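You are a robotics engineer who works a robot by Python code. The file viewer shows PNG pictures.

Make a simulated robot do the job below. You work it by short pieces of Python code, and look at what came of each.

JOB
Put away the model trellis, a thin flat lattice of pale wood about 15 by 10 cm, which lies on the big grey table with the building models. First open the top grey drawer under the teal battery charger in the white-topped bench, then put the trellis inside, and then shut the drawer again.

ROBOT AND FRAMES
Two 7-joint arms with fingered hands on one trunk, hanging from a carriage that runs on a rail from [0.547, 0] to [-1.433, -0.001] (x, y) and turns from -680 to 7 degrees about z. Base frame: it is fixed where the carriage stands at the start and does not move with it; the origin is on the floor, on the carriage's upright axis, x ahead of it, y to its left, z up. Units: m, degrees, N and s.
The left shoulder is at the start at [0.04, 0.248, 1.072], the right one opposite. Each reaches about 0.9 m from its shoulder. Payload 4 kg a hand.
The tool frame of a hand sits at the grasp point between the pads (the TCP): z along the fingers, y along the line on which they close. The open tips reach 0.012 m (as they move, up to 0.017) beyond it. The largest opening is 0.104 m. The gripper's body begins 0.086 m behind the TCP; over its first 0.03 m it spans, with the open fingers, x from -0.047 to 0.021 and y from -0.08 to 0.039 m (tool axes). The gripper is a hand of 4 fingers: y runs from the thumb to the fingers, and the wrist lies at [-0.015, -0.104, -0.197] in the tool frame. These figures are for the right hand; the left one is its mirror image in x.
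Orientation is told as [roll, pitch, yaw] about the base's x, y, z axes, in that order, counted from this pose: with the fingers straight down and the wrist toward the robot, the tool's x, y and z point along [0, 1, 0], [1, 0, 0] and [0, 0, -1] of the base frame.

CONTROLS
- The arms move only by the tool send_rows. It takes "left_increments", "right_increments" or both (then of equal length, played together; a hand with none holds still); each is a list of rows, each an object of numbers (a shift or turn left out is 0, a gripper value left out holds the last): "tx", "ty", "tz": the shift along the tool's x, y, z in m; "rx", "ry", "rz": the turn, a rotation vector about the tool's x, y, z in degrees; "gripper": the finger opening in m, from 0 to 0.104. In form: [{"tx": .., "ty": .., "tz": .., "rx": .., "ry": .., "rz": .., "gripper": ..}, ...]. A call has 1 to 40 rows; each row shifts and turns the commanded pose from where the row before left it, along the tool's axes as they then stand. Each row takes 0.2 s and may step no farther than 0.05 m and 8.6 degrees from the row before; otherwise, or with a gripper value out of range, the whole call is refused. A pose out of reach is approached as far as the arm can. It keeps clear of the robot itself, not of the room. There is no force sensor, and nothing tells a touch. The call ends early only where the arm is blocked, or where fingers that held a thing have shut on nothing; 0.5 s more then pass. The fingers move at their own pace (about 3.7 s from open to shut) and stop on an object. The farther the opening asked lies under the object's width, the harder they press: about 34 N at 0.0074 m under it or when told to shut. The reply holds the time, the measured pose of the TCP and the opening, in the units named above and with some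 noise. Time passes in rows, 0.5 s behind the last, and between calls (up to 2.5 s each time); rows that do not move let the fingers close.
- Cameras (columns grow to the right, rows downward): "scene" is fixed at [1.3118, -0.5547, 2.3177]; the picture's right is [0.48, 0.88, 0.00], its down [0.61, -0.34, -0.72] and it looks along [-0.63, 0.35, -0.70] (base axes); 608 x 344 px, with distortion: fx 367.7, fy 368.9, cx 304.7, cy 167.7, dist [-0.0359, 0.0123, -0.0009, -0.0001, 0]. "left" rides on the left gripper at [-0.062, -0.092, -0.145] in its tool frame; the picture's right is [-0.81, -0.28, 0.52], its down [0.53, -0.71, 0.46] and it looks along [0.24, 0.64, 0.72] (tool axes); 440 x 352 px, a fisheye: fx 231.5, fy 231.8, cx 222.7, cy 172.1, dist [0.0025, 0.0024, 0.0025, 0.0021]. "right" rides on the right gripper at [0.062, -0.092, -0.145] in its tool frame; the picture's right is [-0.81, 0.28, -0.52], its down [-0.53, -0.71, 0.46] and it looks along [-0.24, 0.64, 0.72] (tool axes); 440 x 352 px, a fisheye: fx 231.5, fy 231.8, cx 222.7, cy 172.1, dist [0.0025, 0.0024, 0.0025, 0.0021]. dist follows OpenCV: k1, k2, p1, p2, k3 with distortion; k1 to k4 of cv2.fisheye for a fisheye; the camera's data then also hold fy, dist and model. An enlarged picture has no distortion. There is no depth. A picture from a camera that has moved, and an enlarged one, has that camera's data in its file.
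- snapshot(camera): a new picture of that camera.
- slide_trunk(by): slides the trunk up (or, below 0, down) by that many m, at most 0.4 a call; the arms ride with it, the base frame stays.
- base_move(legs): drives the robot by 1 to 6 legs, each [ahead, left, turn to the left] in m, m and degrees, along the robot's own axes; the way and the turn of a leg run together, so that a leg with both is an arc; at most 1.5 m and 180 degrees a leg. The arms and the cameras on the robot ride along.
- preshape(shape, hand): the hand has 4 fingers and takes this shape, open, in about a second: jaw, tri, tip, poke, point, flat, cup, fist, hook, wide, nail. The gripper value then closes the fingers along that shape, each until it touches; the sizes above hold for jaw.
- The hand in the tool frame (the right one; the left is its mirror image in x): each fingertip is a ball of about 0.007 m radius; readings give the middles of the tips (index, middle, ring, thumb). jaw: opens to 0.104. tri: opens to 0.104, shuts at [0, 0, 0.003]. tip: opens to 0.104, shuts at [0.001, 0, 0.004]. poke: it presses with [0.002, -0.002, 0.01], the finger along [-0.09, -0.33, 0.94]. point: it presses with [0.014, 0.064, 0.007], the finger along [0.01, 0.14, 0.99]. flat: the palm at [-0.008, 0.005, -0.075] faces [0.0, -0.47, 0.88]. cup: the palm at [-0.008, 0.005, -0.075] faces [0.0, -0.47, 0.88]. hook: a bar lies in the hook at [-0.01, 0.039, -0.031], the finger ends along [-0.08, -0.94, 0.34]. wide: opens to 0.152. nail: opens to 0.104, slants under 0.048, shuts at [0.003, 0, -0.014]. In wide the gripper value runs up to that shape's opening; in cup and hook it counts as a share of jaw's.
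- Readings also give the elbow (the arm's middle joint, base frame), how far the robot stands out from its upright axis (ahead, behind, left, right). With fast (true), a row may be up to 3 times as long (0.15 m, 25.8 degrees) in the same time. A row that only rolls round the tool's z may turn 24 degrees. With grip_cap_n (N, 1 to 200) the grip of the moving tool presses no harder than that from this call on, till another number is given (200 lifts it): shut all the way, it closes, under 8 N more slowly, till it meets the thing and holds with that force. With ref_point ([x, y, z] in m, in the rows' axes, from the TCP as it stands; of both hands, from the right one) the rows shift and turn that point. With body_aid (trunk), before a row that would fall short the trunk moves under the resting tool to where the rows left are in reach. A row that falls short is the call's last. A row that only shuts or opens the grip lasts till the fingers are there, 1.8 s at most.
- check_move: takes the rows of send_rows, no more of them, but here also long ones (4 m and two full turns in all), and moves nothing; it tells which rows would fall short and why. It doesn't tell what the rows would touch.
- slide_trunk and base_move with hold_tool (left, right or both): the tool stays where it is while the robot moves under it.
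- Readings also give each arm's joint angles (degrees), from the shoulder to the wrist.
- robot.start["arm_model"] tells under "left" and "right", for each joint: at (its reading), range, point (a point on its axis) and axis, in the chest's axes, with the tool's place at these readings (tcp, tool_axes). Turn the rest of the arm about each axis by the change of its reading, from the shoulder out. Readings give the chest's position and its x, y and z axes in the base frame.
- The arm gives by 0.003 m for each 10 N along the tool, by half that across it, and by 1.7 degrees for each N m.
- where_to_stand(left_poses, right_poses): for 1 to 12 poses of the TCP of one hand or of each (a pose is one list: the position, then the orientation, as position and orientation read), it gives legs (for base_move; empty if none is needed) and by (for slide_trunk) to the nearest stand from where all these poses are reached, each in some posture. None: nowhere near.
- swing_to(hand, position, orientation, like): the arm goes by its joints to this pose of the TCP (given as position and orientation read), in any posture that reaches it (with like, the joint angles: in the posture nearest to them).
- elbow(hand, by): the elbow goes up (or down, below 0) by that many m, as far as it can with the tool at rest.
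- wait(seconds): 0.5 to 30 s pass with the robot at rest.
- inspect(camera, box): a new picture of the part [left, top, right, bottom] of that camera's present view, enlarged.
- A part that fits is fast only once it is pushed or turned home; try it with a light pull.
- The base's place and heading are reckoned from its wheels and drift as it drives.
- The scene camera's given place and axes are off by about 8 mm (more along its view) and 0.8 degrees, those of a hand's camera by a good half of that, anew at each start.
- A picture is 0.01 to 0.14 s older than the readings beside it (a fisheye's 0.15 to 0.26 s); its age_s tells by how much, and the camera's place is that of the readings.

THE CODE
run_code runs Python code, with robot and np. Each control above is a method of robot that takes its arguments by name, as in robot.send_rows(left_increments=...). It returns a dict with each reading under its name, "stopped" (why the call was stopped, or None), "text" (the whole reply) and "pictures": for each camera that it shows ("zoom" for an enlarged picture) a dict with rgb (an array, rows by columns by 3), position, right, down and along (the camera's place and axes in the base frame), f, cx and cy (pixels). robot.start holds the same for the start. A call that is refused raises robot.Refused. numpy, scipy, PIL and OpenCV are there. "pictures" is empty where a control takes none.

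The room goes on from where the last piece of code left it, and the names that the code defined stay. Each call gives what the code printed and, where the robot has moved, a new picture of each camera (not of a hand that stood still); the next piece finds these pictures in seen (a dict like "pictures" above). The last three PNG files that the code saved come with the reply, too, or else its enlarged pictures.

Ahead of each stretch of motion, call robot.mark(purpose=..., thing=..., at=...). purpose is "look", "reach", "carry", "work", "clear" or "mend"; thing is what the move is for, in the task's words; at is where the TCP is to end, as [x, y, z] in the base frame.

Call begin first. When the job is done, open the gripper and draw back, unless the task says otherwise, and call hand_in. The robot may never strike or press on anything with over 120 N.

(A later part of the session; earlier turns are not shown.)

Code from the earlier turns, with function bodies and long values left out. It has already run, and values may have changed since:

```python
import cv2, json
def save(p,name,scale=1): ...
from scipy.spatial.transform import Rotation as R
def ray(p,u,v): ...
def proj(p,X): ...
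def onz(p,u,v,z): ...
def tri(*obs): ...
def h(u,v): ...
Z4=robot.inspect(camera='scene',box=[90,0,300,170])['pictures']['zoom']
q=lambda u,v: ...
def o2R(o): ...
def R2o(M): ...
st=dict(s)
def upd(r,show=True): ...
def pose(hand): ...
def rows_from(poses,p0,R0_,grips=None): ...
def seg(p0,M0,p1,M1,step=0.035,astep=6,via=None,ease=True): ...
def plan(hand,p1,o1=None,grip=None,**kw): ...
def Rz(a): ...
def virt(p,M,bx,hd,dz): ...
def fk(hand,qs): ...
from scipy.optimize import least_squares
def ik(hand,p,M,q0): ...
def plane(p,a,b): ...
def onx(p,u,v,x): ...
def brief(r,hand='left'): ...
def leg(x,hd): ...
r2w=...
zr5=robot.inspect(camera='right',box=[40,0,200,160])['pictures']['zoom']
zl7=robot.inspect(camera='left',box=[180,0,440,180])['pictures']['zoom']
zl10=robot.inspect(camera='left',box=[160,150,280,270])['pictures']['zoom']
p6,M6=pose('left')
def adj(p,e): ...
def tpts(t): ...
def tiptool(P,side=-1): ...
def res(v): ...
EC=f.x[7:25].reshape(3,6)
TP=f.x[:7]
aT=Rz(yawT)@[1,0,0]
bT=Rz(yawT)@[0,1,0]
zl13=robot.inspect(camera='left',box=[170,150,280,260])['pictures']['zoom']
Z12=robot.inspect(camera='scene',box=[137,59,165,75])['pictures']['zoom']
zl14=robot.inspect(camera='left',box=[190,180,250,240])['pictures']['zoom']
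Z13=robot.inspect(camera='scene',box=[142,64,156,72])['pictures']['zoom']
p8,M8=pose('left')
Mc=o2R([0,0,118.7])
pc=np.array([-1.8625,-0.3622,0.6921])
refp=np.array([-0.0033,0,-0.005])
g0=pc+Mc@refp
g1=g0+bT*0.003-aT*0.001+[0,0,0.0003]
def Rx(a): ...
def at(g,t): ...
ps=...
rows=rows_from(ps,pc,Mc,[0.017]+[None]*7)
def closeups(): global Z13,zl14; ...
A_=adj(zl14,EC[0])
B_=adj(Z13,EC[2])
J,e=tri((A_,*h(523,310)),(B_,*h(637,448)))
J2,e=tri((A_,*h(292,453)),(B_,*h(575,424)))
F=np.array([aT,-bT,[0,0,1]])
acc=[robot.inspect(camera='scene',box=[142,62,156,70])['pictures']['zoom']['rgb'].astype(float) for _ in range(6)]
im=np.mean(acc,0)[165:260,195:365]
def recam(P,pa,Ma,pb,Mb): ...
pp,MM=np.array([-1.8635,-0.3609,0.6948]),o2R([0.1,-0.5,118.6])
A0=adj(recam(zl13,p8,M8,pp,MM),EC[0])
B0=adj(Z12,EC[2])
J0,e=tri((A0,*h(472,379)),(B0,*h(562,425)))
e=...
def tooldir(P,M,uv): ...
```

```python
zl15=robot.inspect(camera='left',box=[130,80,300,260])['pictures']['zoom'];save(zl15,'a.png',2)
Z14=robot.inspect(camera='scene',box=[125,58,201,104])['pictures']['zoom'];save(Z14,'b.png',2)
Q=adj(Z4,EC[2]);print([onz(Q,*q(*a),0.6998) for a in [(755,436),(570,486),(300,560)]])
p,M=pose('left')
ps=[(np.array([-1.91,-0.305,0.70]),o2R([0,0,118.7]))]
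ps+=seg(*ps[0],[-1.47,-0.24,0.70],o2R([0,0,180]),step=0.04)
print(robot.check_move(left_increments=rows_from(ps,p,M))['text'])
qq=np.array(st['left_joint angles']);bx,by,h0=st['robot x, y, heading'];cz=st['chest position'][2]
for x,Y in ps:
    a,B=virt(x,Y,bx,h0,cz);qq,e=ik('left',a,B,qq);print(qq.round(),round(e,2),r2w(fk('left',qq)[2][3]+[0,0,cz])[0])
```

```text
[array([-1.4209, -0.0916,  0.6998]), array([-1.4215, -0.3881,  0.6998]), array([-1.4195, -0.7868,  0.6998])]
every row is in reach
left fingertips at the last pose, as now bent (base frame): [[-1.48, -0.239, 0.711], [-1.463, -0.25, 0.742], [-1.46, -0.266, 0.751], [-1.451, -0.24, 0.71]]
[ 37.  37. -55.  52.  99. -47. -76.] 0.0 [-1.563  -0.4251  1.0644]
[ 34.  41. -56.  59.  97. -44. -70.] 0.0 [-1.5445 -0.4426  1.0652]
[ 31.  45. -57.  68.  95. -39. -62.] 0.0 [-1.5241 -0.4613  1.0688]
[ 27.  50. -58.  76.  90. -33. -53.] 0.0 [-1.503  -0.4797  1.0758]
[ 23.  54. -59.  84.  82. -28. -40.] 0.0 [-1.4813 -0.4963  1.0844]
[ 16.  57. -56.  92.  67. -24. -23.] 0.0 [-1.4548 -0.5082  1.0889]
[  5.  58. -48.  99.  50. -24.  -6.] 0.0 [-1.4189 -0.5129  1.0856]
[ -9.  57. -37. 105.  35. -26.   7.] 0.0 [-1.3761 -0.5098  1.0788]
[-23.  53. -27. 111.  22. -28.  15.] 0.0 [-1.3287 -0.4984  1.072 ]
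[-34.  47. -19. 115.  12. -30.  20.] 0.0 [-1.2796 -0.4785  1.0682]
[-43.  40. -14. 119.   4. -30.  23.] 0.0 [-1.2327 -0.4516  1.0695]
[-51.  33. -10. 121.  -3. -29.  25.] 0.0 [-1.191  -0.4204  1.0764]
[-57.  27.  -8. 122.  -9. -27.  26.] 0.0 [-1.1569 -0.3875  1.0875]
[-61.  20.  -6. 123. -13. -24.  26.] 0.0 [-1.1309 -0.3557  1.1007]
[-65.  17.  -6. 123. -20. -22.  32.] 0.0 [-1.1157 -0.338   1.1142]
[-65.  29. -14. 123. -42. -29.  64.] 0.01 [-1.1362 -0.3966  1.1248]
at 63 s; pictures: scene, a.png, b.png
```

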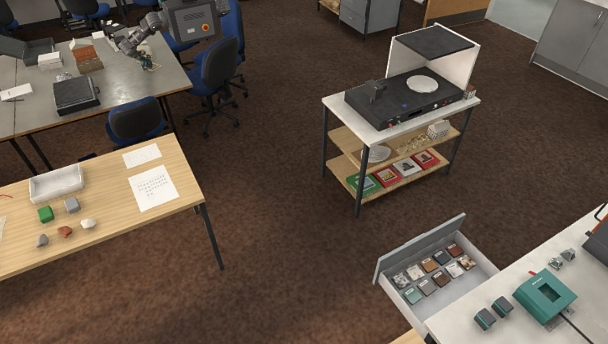

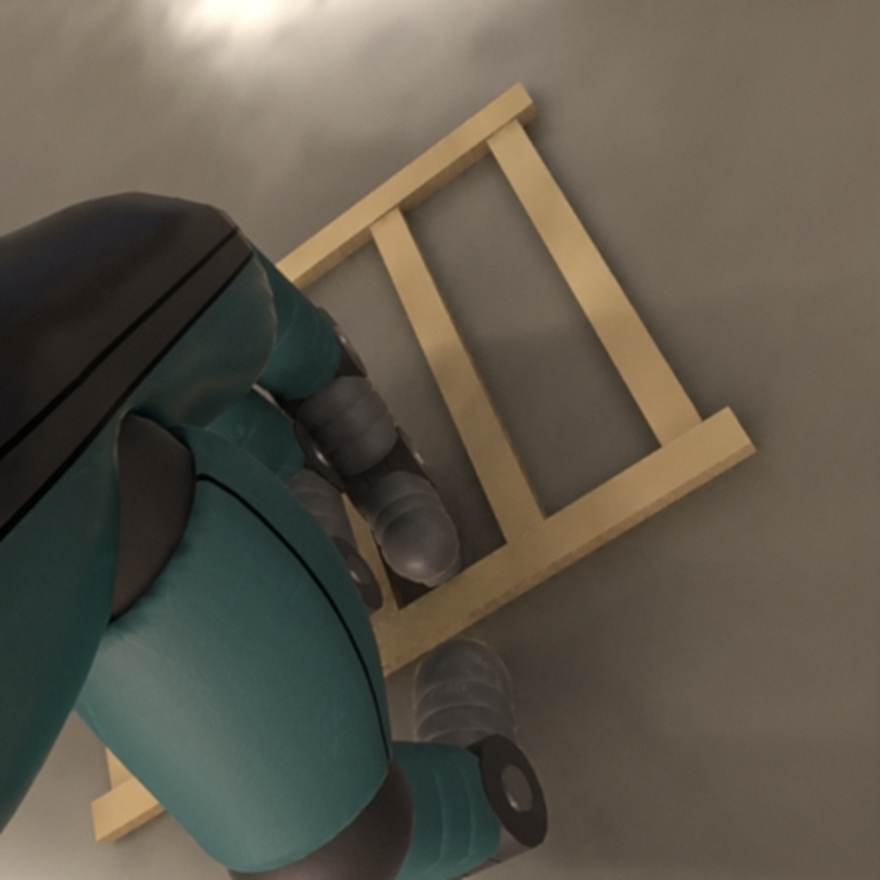

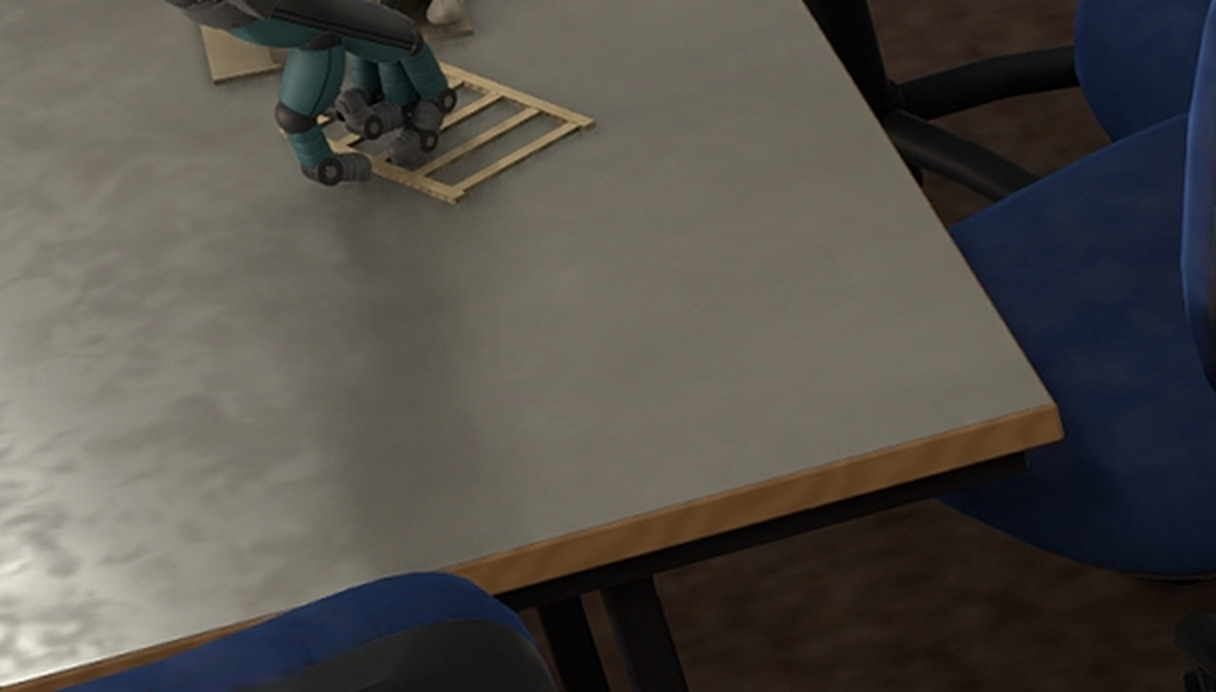

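```python
def fit2(obs,t0,freez=False):
    def rs(v):
        t=np.array(t0,float);t[[0,1,3]]=v[:3]
        if freez:t[2]=v[3]
        X=tpts(t);return np.concatenate([proj(P,X[k])-h(*uv) for P,T in obs for k,uv in T.items()])
    g=least_squares(rs,np.array(t0)[[0,1,3,2]][:4 if freez else 3],x_scale='jac');t=np.array(t0,float);t[[0,1,3]]=g.x[:3]
    if freez:t[2]=g.x[3]
    return t,np.abs(g.fun).max()
T4={'C':(519,82),'Ci':(533,101),'Di':(728,405),'D':(757,446),'A':(97,839),'Ai':(92,802)}
print(fit2([(adj(zl15,EC[0]),T4)],TP,True))
TP2,e=fit2([(adj(zl15,EC[0]),T4)],TP);print(TP2,e)
yawT=TP2[3];aT=Rz(yawT)@[1,0,0];bT=Rz(yawT)@[0,1,0]
Gc=TP2[:3]-bT*0.018+aT*0.003;Gc[2]=0.712
pc,Mcmd=at(g1,8)
robot.mark(purpose='mend',thing='model trellis',at=[float(Gc[0]),float(Gc[1]),0.698])
Mn=o2R([0,0,yawT-90])
ps=[(pc+[0,0,0.007],Mcmd),(pc+[0,0,0.016],Mcmd)]
ps+=seg(*ps[-1],Gc,Mn,step=0.016,via=[pc+[-0.005,0.008,0.035],Gc+[0,0,0.015]])
rows=rows_from(ps,pc,Mcmd,[None,None,0.034]+[None]*(len(ps)-3))
r=brief(robot.send_rows(left_increments=rows));pc,Mcmd=Gc.copy(),Mn;print(pc,R2o(Mn))
zl15=robot.inspect(camera='left',box=[150,110,350,310])['pictures']['zoom'];save(zl15,'a.png',2)
Z13=robot.inspect(camera='scene',box=[142,61,156,69])['pictures']['zoom'];save(Z13,'b.png',2)
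```

```text
(array([  -1.9001,   -0.3217,    0.7019, -151.2615,    0.0751,    0.053 ,
          0.0081]), np.float64(2.1038611164868826))
[  -1.8993   -0.3223    0.7038 -151.3628    0.0751    0.053     0.0081] 2.6949315219121104
stopped: None
time_s 65.4
left_position [-1.9097, -0.3095, 0.7121]
left_orientation [0.0, 0.4, 118.7]
left_grip_width 0.0346
left_shape nail
left_fingertips [[-0.0022, 0.0244, -0.0136], [0.0086, -0.0038, -0.0461], [0.0256, -0.0074, -0.0564], [-0.0014, -0.0257, -0.015]]
left_joint angles [37.9, 38.6, -56.7, 54.8, 98.7, -47.6, -73.7]
left_elbow [-1.5606, -0.4333, 1.0703]
robot x, y, heading [-1.3483, 0.0002, -179.4]
chest position [-1.3487, -0.0022, 1.2721]
[-1.9105 -0.3079  0.712 ] [  0.       0.     118.6372]
at 65 s; pictures: scene, left, a.png, b.png
```

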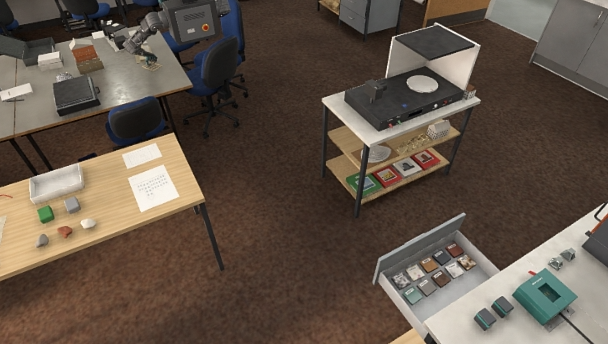

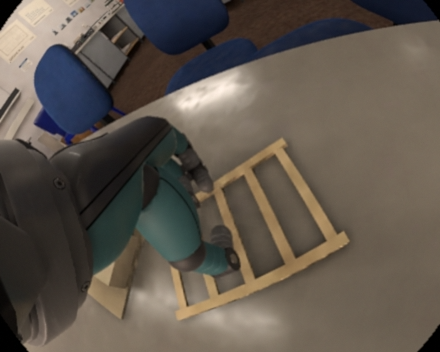

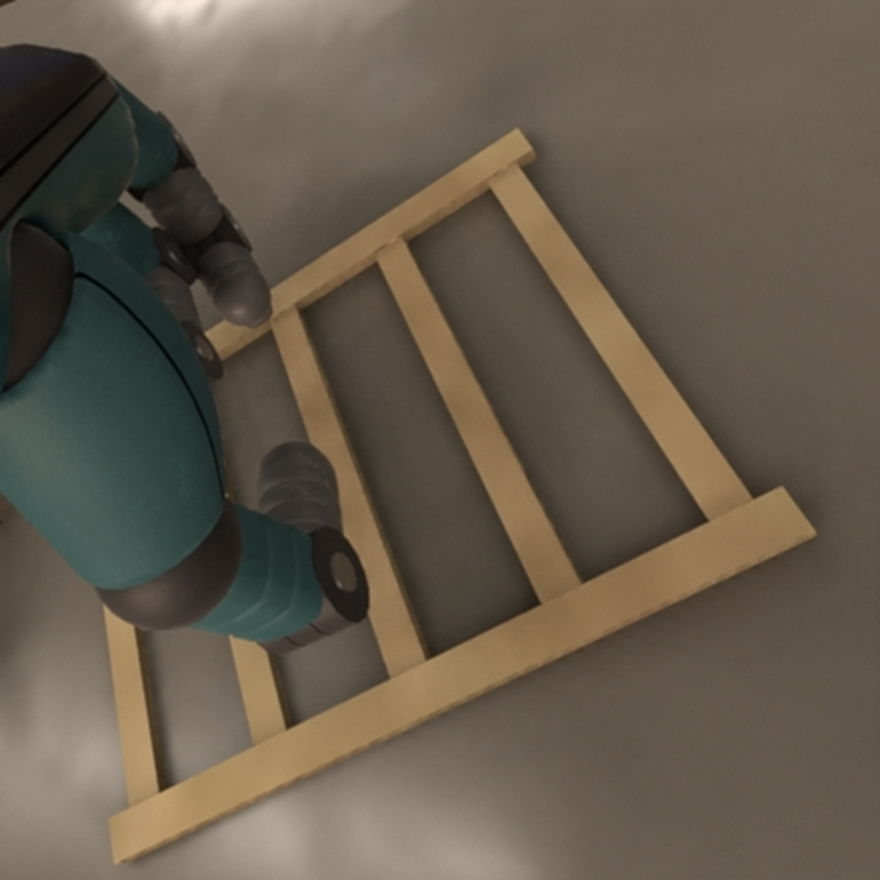

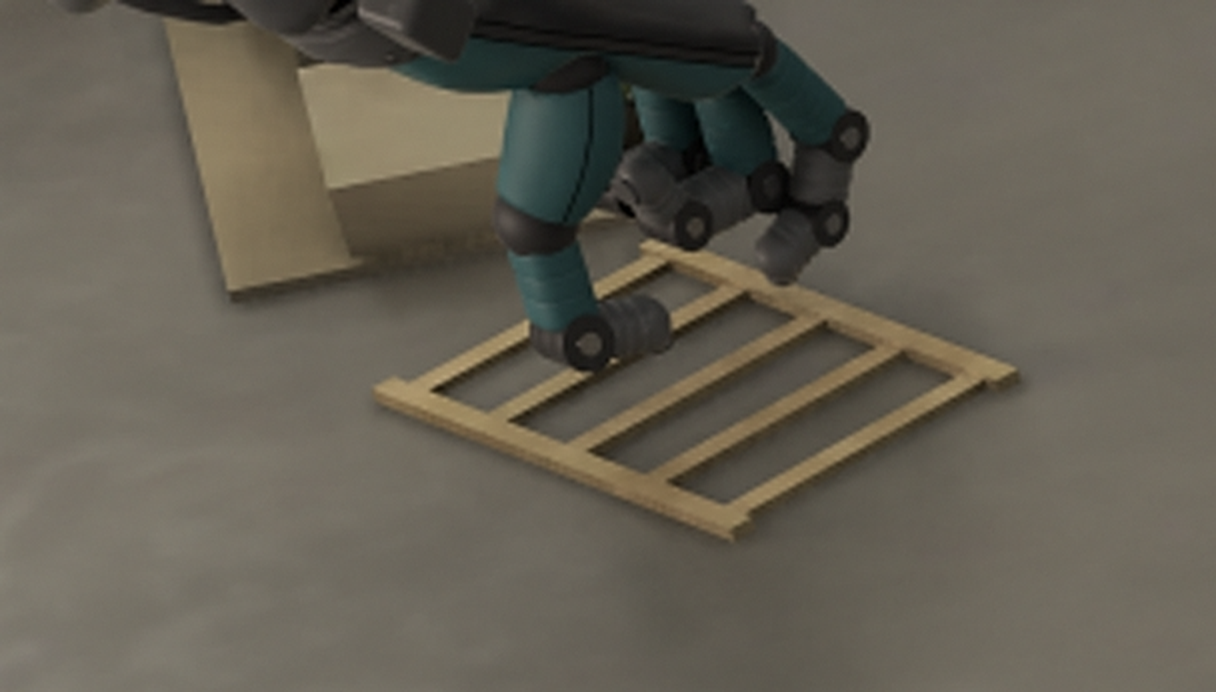

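```python
robot.mark(purpose='work',thing='model trellis',at=[-1.456,-0.24,0.695])
D0=np.array([pc[0],pc[1],0.6945]);D1=np.array([-1.49,-0.24,0.6945]);y0=yawT+270
def dpose(u):
    w=min(1,u/0.9);return (D0+(D1-D0)*np.array([u,w,0]),o2R([0,0,y0+(180-y0)*w]))
ps=[(pc+[0,0,-0.007],Mcmd),(pc+[0,0,-0.013],Mcmd),(pc+[0,0,-0.016],Mcmd),dpose(0)]+[dpose(u) for u in (0.01,0.03,0.06,0.09,0.12,0.15,0.18,0.2)]
r=brief(robot.send_rows(left_increments=rows_from(ps,pc,Mcmd)));pc,Mcmd=ps[-1];print(pc,R2o(Mcmd))
zl15=robot.inspect(camera='left',box=[150,110,350,310])['pictures']['zoom'];save(zl15,'a.png',2)
Z13=robot.inspect(camera='scene',box=[135,56,175,80])['pictures']['zoom'];save(Z13,'b.png',2)
```

```text
stopped: None
time_s 68.3
left_position [-1.8284, -0.2933, 0.6973]
left_orientation [-0.1, -0.3, 132.1]
left_grip_width 0.0338
left_shape nail
left_fingertips [[-0.0022, 0.0244, -0.0136], [0.0086, -0.0038, -0.0461], [0.0256, -0.0074, -0.0564], [-0.0014, -0.0257, -0.015]]
left_joint angles [26.5, 52.3, -61.8, 80.6, 85.4, -27.7, -42.5]
left_elbow [-1.4929, -0.4924, 1.0815]
robot x, y, heading [-1.3483, 0.0002, -179.4]
chest position [-1.3484, -0.0002, 1.2731]
[-1.8264 -0.2928  0.6945] [  0.       0.     132.2734]
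at 68 s; pictures: scene, left, a.png, b.png
```

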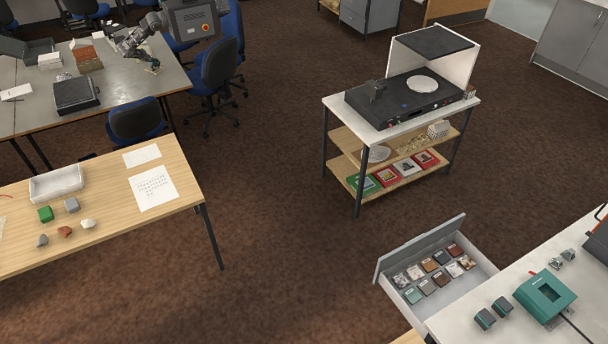

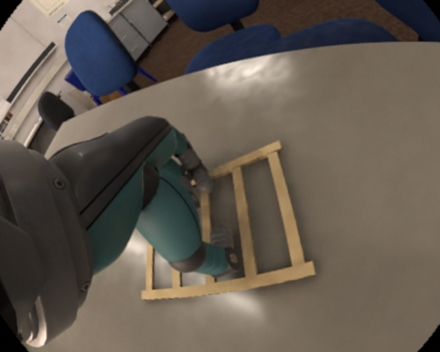

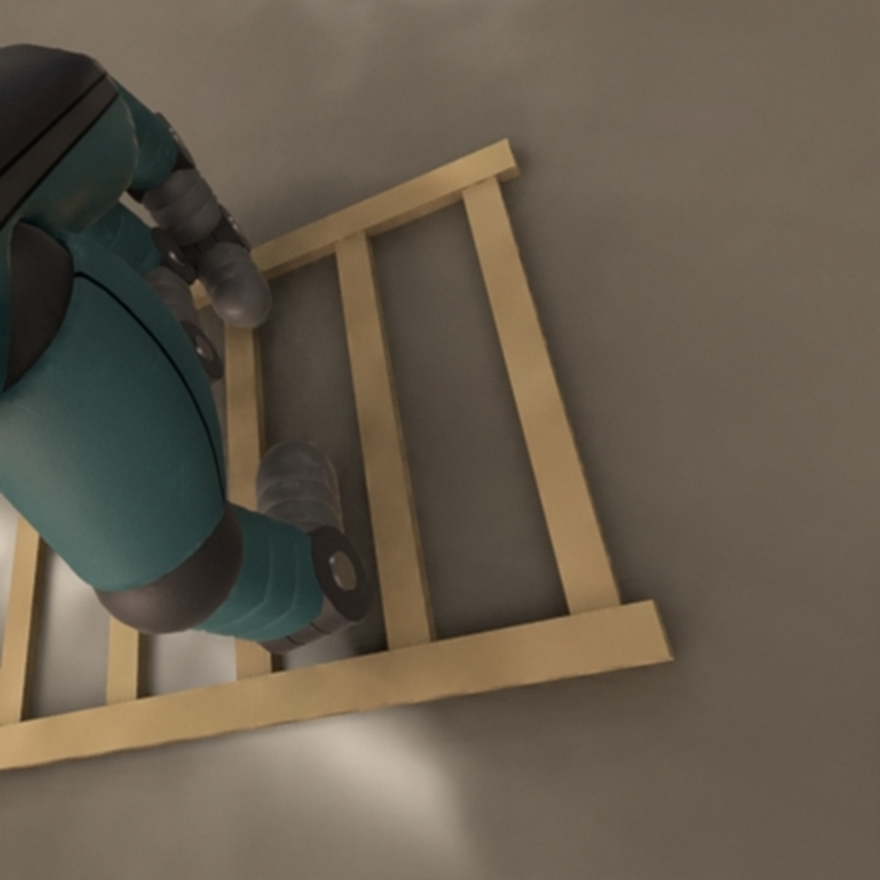

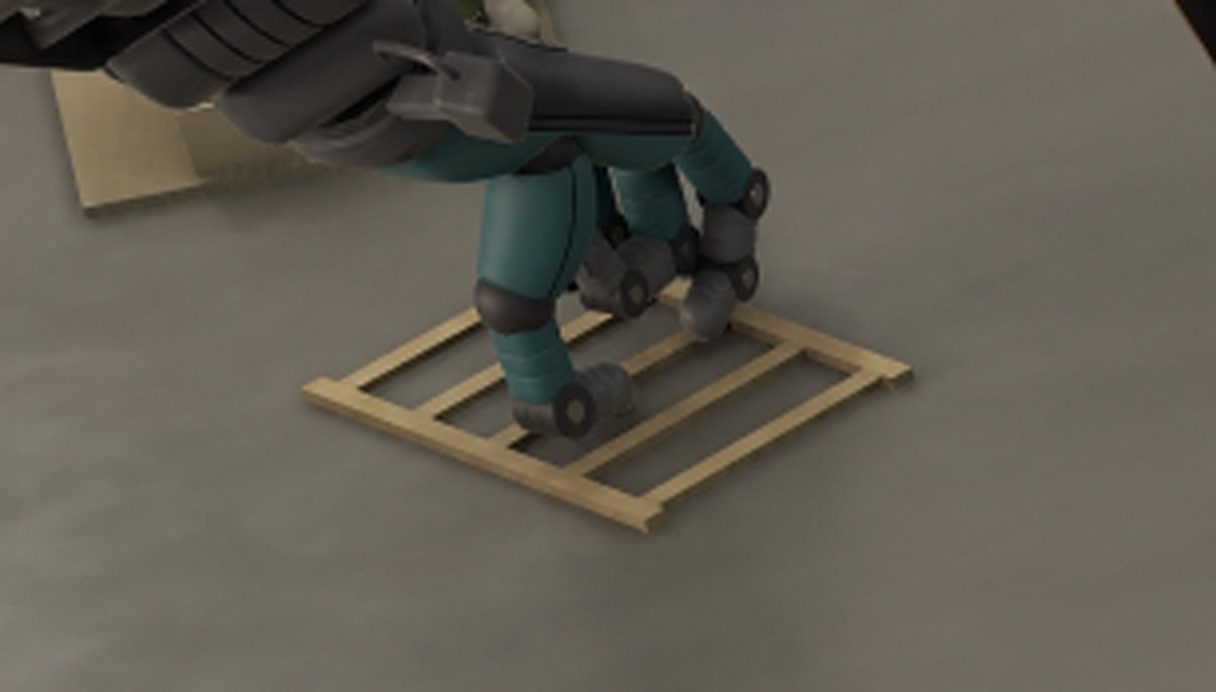

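```python
TP3,e=fit2([(adj(zl15,EC[0]),{'C':(506,139),'Ci':(514,160),'Di':(653,600),'D':(672,658)}),(adj(Z13,EC[2]),{'A':(302,388),'D':(644,519),'C':(914,369)})],TP2);print(TP3,e)
tgt=np.array([-1.545,-0.265,0.6945])
robot.mark(purpose='work',thing='model trellis',at=[-1.45,-0.265,0.695])
ps=seg(pc,Mcmd,tgt,Mcmd,step=0.02)
rows=rows_from(ps,pc,Mcmd)
c=robot.check_move(left_increments=rows_from(ps+seg(tgt,Mcmd,tgt+[0.12,0,0],Mcmd),pc,Mcmd));print(c['text'])
if 'every row' in c['text']:
    r=brief(robot.send_rows(left_increments=rows));pc,Mcmd=ps[-1]
    zl15=robot.inspect(camera='left',box=[120,100,370,340])['pictures']['zoom'];save(zl15,'a.png',2)
    Z13=robot.inspect(camera='scene',box=[135,66,200,104])['pictures']['zoom'];save(Z13,'b.png',2)
```

```text
[  -1.8345   -0.307     0.7038 -150.6856    0.0751    0.053     0.0081] 2.4368793230967185
every row is in reach
left fingertips at the last pose, as now bent (base frame): [[-1.439, -0.246, 0.708], [-1.429, -0.274, 0.741], [-1.438, -0.287, 0.75], [-1.406, -0.283, 0.709]]
stopped: None
time_s 72.7
left_position [-1.5464, -0.2664, 0.6965]
left_orientation [-0.1, -0.4, 132.3]
left_grip_width 0.0339
left_shape nail
left_fingertips [[-0.0022, 0.0244, -0.0136], [0.0086, -0.0038, -0.0461], [0.0256, -0.0074, -0.0564], [-0.0014, -0.0257, -0.015]]
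left_joint angles [-35.3, 67.0, -31.9, 116.9, 17.4, -12.5, 11.0]
left_elbow [-1.3187, -0.5407, 1.1428]
robot x, y, heading [-1.3483, 0.0002, -179.4]
chest position [-1.3486, -0.0001, 1.2731]
at 73 s; pictures: scene, left, a.png, b.png
```

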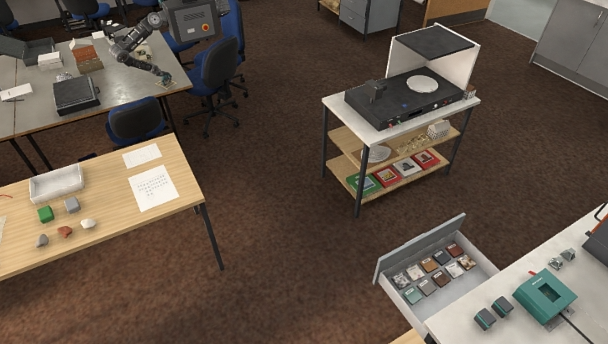

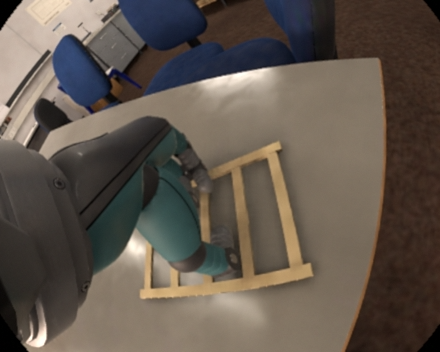

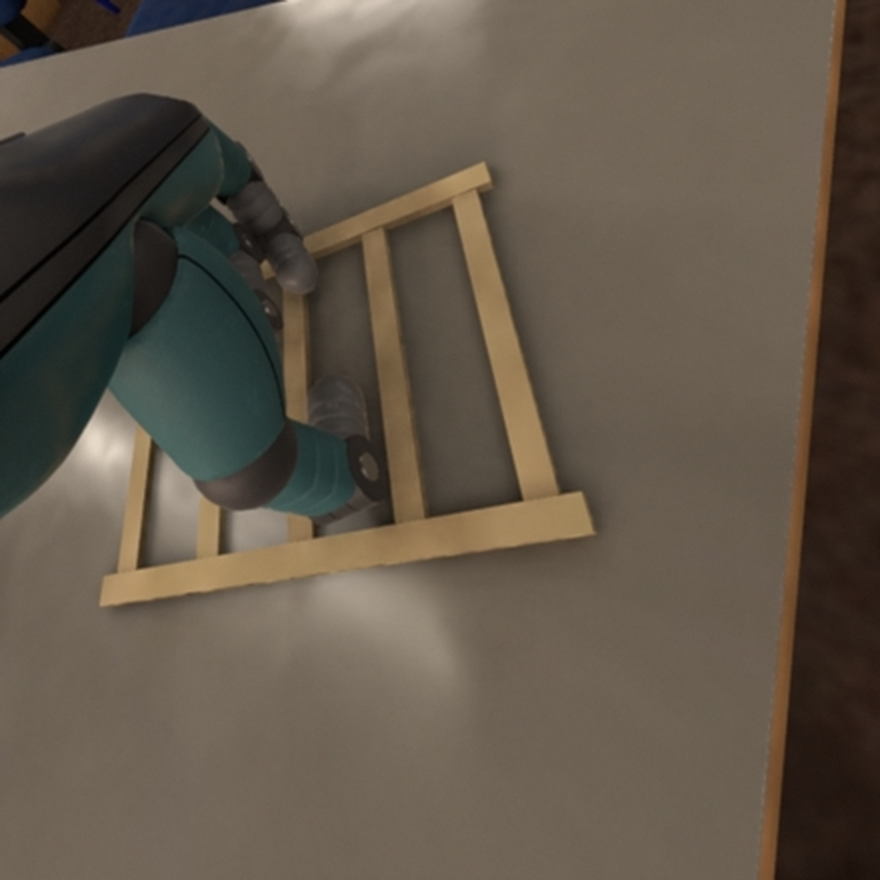

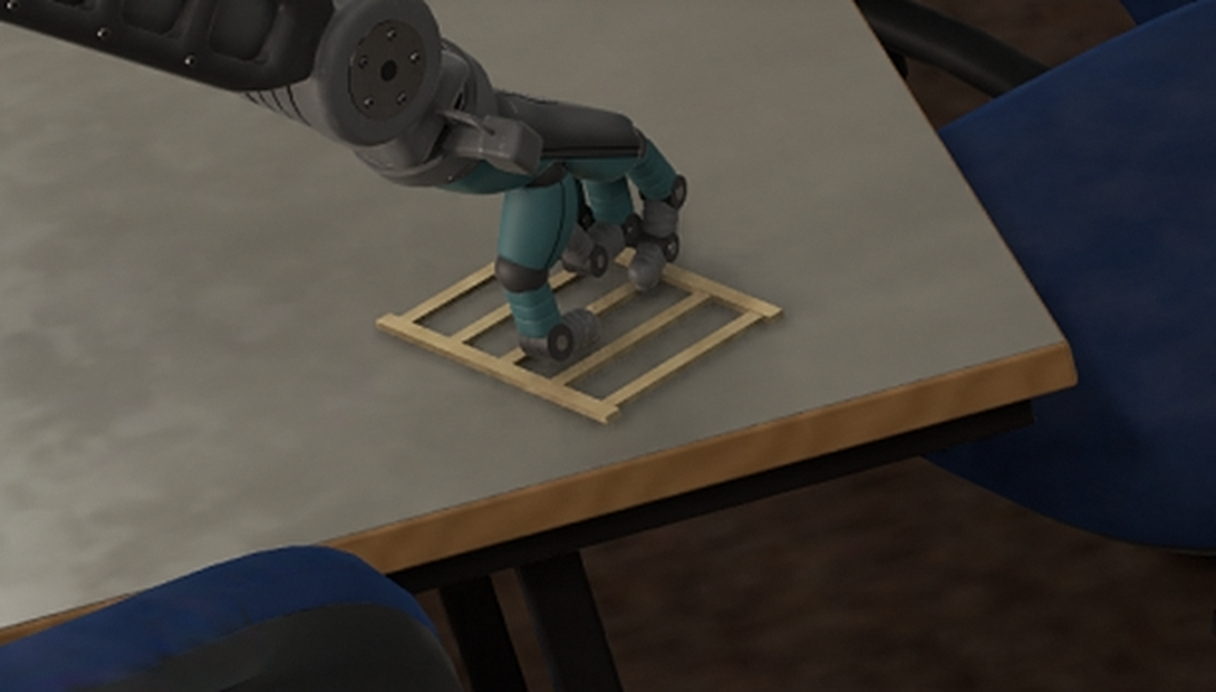

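```python
A_=adj(zl15,EC[0]);B_=adj(Z13,EC[2])
oa=(A_,{'C':(485,161),'Di':(582,491),'D':(594,533),'A':(99,607),'Ai':(103,575)});ob=(B_,{'A':(375,319),'D':(604,415),'C':(783,310)})
print(fit2([oa],TP3,True));TP4,e=fit2([oa],TP3);print(TP4,e);print(fit2([ob],TP3))
print('edge hand',[onz(A_,*h(*a),0.6998) for a in [(834,0),(803,400),(758,879)]],[onz(A_,*h(*a),0.678) for a in [(847,0),(816,400),(775,879)]])
print('edge scene',[onz(B_,*h(*a),0.6998) for a in [(1068,341),(700,441),(335,541)]])
p,M=pose('left');print([p+M@np.array(t) for t in st['left_fingertips']])
```

```text
(array([  -1.5527,   -0.2802,    0.7038, -151.4484,    0.0751,    0.053 ,
          0.0081]), np.float64(0.4968731423178383))
[  -1.5527   -0.2802    0.7038 -151.4467    0.0751    0.053     0.0081] 0.4977226668338517
(array([  -1.5543,   -0.2805,    0.7038, -151.9638,    0.0751,    0.053 ,
          0.0081]), np.float64(0.528464547666772))
edge hand [array([-1.4306, -0.144 ,  0.6998]), array([-1.4295, -0.2527,  0.6998]), array([-1.4297, -0.3314,  0.6998])] [array([-1.427 , -0.1226,  0.678 ]), array([-1.4264, -0.246 ,  0.678 ]), array([-1.4266, -0.3354,  0.678 ])]
edge scene [array([-1.4283, -0.0911,  0.6998]), array([-1.428 , -0.2589,  0.6998]), array([-1.4272, -0.4192,  0.6998])]
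[array([-1.5611, -0.247 ,  0.7103]), array([-1.55  , -0.2753,  0.7426]), array([-1.5602, -0.2895,  0.7528]), array([-1.528 , -0.2846,  0.7113])]
at 73 s; pictures: none, as the robot has not moved
```

```python
from matplotlib.path import Path
```

```text
Traceback (most recent call last):
  File "code46", line 1, in <module>
    from matplotlib.path import Path
ModuleNotFoundError: No module named 'matplotlib'
at 73 s; pictures: none, as the robot has not moved
```

```python
polys=[(adj(Z4,EC[2]),2.5,[(325,590),(335,560),(365,540),(450,515),(520,493),(555,493),(578,515),(597,570),(597,610),(570,650),(510,680),(430,703),(385,702),(350,675),(330,630)]),
(adj(zr5,EC[1]),2,[(245,266),(270,263),(350,320),(450,392),(540,440),(610,480),(660,540),(682,600),(675,655),(645,677),(590,675),(530,650),(480,618),(440,590),(370,515),(280,400),(235,345),(222,305)]),
(adj(zl7,EC[0]),2,[(33,685),(42,672),(90,650),(140,622),(175,616),(200,635),(212,660),(205,685),(175,710),(125,726),(75,720),(45,705)])]
g=np.stack(np.meshgrid(np.arange(-1.6,-0.8,0.015),np.arange(-1.0,-0.2,0.015),np.arange(0.4,1.1,0.015)),-1).reshape(-1,3);keep=np.ones(len(g),bool)
for P,sc,pl in polys:
    m=np.zeros((1600,1600),np.uint8);cv2.fillPoly(m,[np.array(pl,np.int32)],1);m=cv2.dilate(m,np.ones((9,9),np.uint8))
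    d=g-P['position'];zc=d@P['along'];u=((d@P['right'])/zc*P['f']+P['cx'])*sc;v=((d@P['down'])/zc*P['f']+P['cy'])*sc
    keep&=m[np.clip(v,0,1599).astype(int),np.clip(u,0,1599).astype(int)]>0
CH2=g[keep];print(CH2.min(0),CH2.max(0))
for z in (0.6,0.7,0.8,0.85): 
    w=CH2[np.abs(CH2[:,2]-z)<0.01]
    if len(w):print(z,w.min(0),w.max(0))
def flip(hd,down):
    z=Rz(hd)@[np.cos(np.radians(down)),0,-np.sin(np.radians(down))];x=Rz(hd)@[0,-1,0];return np.array([x,np.cross(z,x),z]).T
Mg=flip(-151.4,0);print(Mg,R2o(Mg))
pg=np.array([-1.4547,-0.2802,0.702])-Mg[:,2]*0.069
for bx in (-0.85,-0.95,-1.05):
  for seed in ([20,20,0,70,0,0,0],[20,10,0,70,90,-30,90],[20,10,0,70,-90,30,-90],[20,10,0,70,-90,-30,-90],[20,10,0,70,90,30,90]):
    a,B=virt(pg,Mg,bx,-179.4,1.273);qq,e=ik('left',a,B,np.array(seed,float));print(bx,qq.round(),round(e,2),Rz(-179.4)@fk('left',qq)[2][3]+[bx,0,1.273])
```

```text
[-1.6   -0.805  0.4  ] [-0.895 -0.4    1.015]
0.6 [-1.54  -0.79   0.595] [-1.195 -0.4    0.595]
0.7 [-1.39  -0.775  0.7  ] [-1.105 -0.4    0.7  ]
0.8 [-1.27  -0.745  0.79 ] [-1.015 -0.4    0.805]
0.85 [-1.18  -0.685  0.85 ] [-0.985 -0.415  0.85 ]
solution.py:74: UserWarning: Gimbal lock detected. Setting third angle to zero since it is not possible to uniquely determine all angles.
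[[-0.4787 -0.     -0.878 ]
 [ 0.878   0.     -0.4787]
 [ 0.     -1.      0.    ]] [-28.6  90.    0. ]
-0.85 [ 13.  18. -51.  70. -36. -59. -83.] 0.0 [-0.9786 -0.3279  0.9703]
-0.85 [ -1. -22.  11.  70. 105.  26.  64.] 0.0 [-0.9154 -0.1331  0.9696]
-0.85 [  -1.  -22.   11.   70.  -75.  -26. -116.] 0.0 [-0.9153 -0.1331  0.9696]
-0.85 [  -1.  -10.   -5.   70.  -64.  -36. -108.] 0.0 [-0.9113 -0.1907  0.9532]
-0.85 [ -1. -10.  -5.  70. 116.  36.  72.] 0.0 [-0.9114 -0.1907  0.9532]
-0.95 [ -1.  24. -50.  86. -42. -65. -80.] 0.0 [-1.0027 -0.3588  0.9666]
-0.95 [-19. -22.   5.  86. 106.  25.  66.] 0.0 [-0.9198 -0.1289  0.9775]
-0.95 [ -19.  -22.    5.   86.  -74.  -25. -114.] 0.0 [-0.9197 -0.1289  0.9776]
-0.95 [ -18.   -6.  -11.   86.  -65.  -38. -104.] 0.0 [-0.9166 -0.2076  0.9575]
-0.95 [-18.  -6. -11.  86. 115.  38.  76.] 0.0 [-0.9166 -0.2076  0.9575]
-1.05 [-15.  27. -48.  96. -52. -67. -76.] 0.0 [-1.0271 -0.3735  0.978 ]
-1.05 [-35. -22.   1.  96.  95.  21.  79.] 0.0 [-0.9398 -0.1264  1.0094]
-1.05 [ -35.  -22.    1.   96.  -85.  -21. -101.] 0.0 [-0.9398 -0.1264  1.0094]
-1.05 [-33.  -3. -14.  96. -74. -38. -95.] 0.0 [-0.9354 -0.2203  0.9861]
-1.05 [-33.  -3. -14.  96. 106.  38.  85.] 0.0 [-0.9354 -0.2203  0.9861]
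at 73 s; pictures: none, as the robot has not moved
```

```python
tgt=pc+[0.098,0,0]
robot.mark(purpose='work',thing='model trellis',at=[float(v) for v in tgt])
ps=seg(pc,Mcmd,tgt,Mcmd,step=0.013)
up=[(tgt+[0,0,0.004],Mcmd),(tgt+[0,0,0.012],Mcmd)]
up+=seg(*up[-1],tgt+[0,0.04,0.10],Mcmd,step=0.028,via=[tgt+[0,0,0.06]])
c=robot.check_move(left_increments=rows_from(ps+up,pc,Mcmd));print(c['text'])
if 'every row' in c['text']:
    r=brief(robot.send_rows(left_increments=rows_from(ps,pc,Mcmd)));pc,Mcmd=ps[-1]
    zl15=robot.inspect(camera='left',box=[120,100,370,340])['pictures']['zoom'];save(zl15,'a.png',2)
    Z13=robot.inspect(camera='scene',box=[145,70,200,102])['pictures']['zoom'];save(Z13,'b.png',2)
```

```text
every row is in reach
left fingertips at the last pose, as now bent (base frame): [[-1.461, -0.206, 0.808], [-1.451, -0.234, 0.841], [-1.461, -0.247, 0.85], [-1.428, -0.243, 0.809]]
stopped: None
time_s 75.1
left_position [-1.4481, -0.2645, 0.6963]
left_orientation [-0.1, -0.4, 132.3]
left_grip_width 0.0327
left_shape nail
left_fingertips [[-0.0018, 0.0228, -0.014], [0.0086, -0.0038, -0.0461], [0.0256, -0.0074, -0.0564], [-0.0014, -0.0257, -0.015]]
left_joint angles [-62.3, 58.9, -15.3, 119.7, 3.5, -7.2, 10.7]
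left_elbow [-1.2384, -0.5225, 1.1656]
robot x, y, heading [-1.3483, 0.0002, -179.4]
chest position [-1.3482, -0.0001, 1.2731]
at 75 s; pictures: scene, left, a.png, b.png
```

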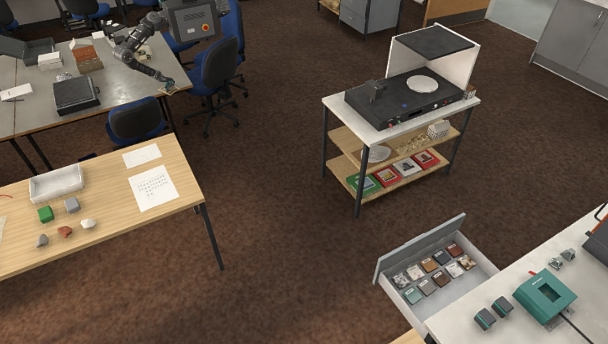

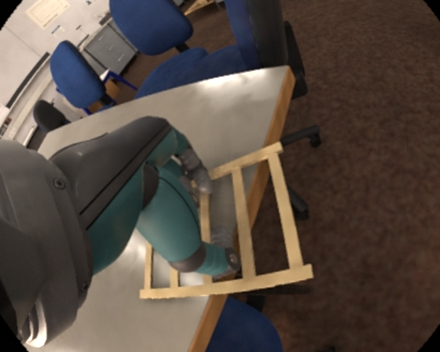

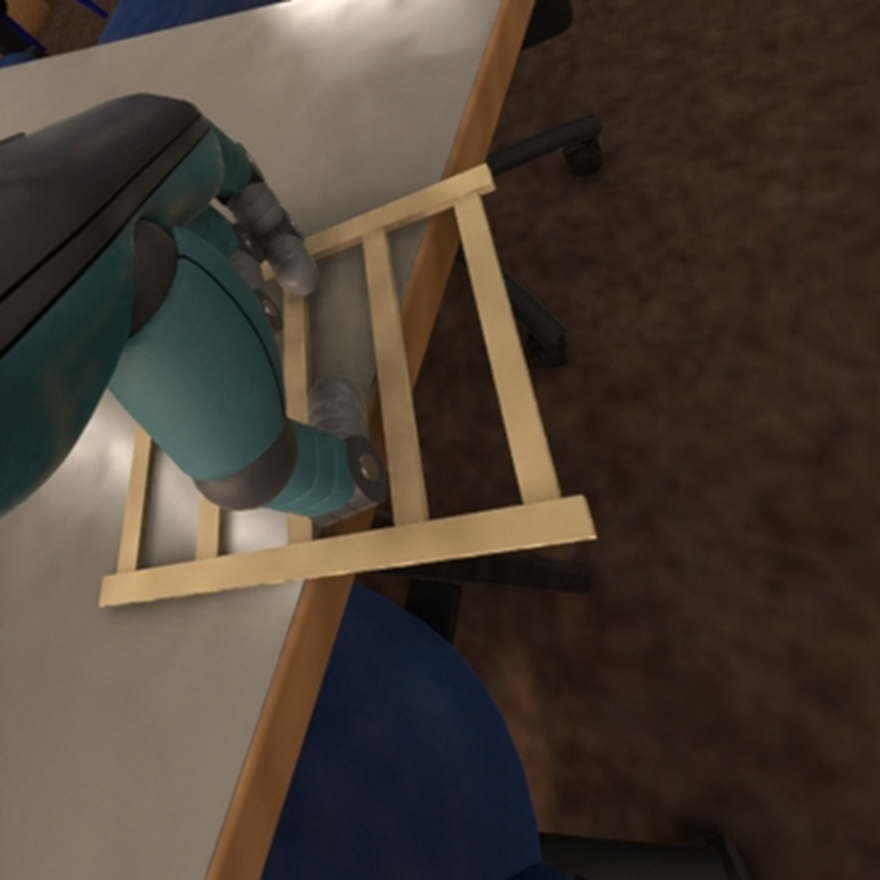

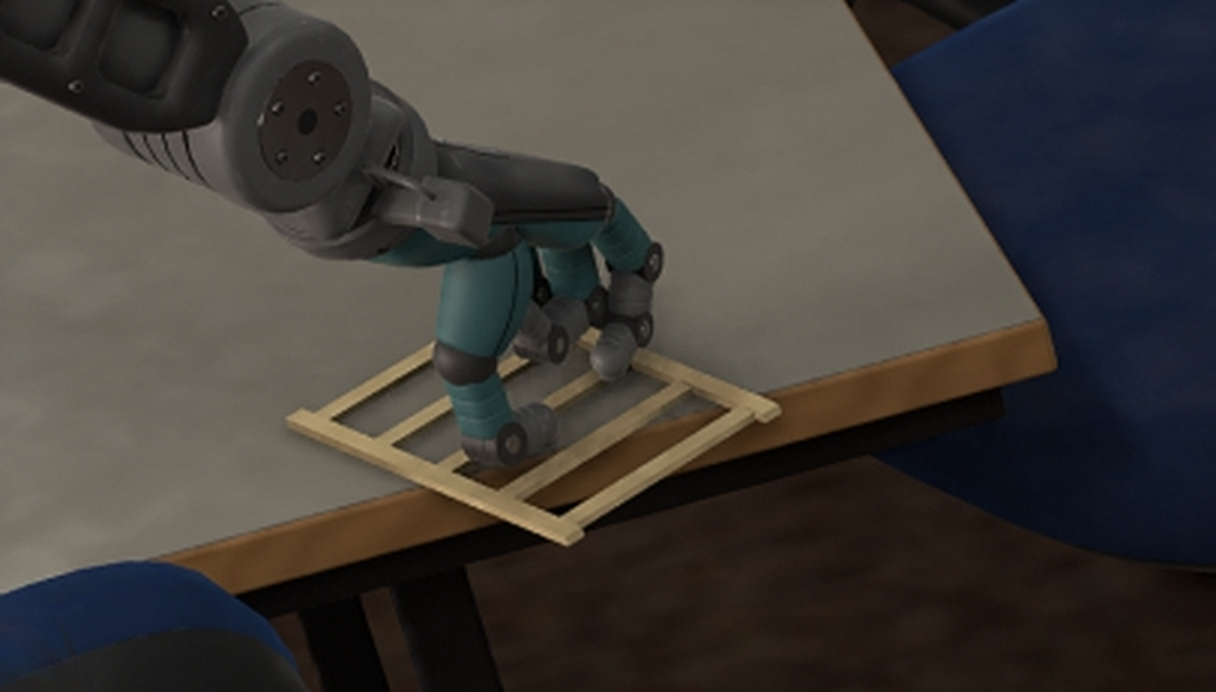

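```python
robot.mark(purpose='reach',thing='model trellis (overhanging end)',at=[-1.394,-0.246,0.702])
r=brief(robot.send_rows(left_increments=rows_from(up,pc,Mcmd)));pc,Mcmd=up[-1]
zl16=robot.inspect(camera='left',box=[150,140,350,330])['pictures']['zoom'];save(zl16,'a.png',2)
if r['stopped'] is None:
    r=brief(robot.base_move(legs=[[-0.48,0,0]]))
    r=brief(robot.preshape(shape='tri',hand='left'))
Z15=robot.inspect(camera='scene',box=[145,70,200,102])['pictures']['zoom'];save(Z15,'b.png',2)
```

```text
stopped: None
time_s 77.1
left_position [-1.4461, -0.2248, 0.7943]
left_orientation [-0.2, 0.1, 132.3]
left_grip_width 0.0342
left_shape nail
left_fingertips [[-0.002, 0.0242, -0.014], [0.0086, -0.0038, -0.0461], [0.0256, -0.0074, -0.0564], [-0.0014, -0.0257, -0.015]]
left_joint angles [-60.0, 85.8, -28.2, 140.4, -43.7, -29.4, 72.5]
left_elbow [-1.3598, -0.5714, 1.2303]
robot x, y, heading [-1.3483, 0.0002, -179.4]
chest position [-1.3481, -0.0011, 1.2719]
stopped: None
time_s 80.1
left_position [-0.965, -0.2241, 0.7935]
left_orientation [-0.1, 0.1, 132.3]
left_grip_width 0.0342
left_shape nail
left_fingertips [[-0.002, 0.0242, -0.014], [0.0086, -0.0038, -0.0461], [0.0256, -0.0074, -0.0564], [-0.0014, -0.0257, -0.015]]
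left_joint angles [-60.0, 85.7, -28.1, 140.4, -43.9, -29.3, 72.6]
left_elbow [-0.8757, -0.5682, 1.2297]
robot x, y, heading [-0.8628, 0.004, -179.1]
chest position [-0.8662, -0.0, 1.2727]
stopped: None
time_s 81.0
left_position [-0.9636, -0.2244, 0.7942]
left_orientation [-0.2, 0.1, 132.2]
left_grip_width 0.0972
left_shape tri
left_fingertips [[-0.0075, 0.0568, 0.0033], [0.0088, 0.0528, 0.0034], [0.0256, -0.0074, -0.0564], [-0.0014, -0.0587, 0.0021]]
left_joint angles [-60.0, 85.7, -28.1, 140.4, -43.8, -29.2, 72.6]
left_elbow [-0.8757, -0.5682, 1.2297]
robot x, y, heading [-0.8623, 0.004, -179.1]
chest position [-0.8658, 0.0006, 1.2724]
at 81 s; pictures: scene, right, left, a.png, b.png
```

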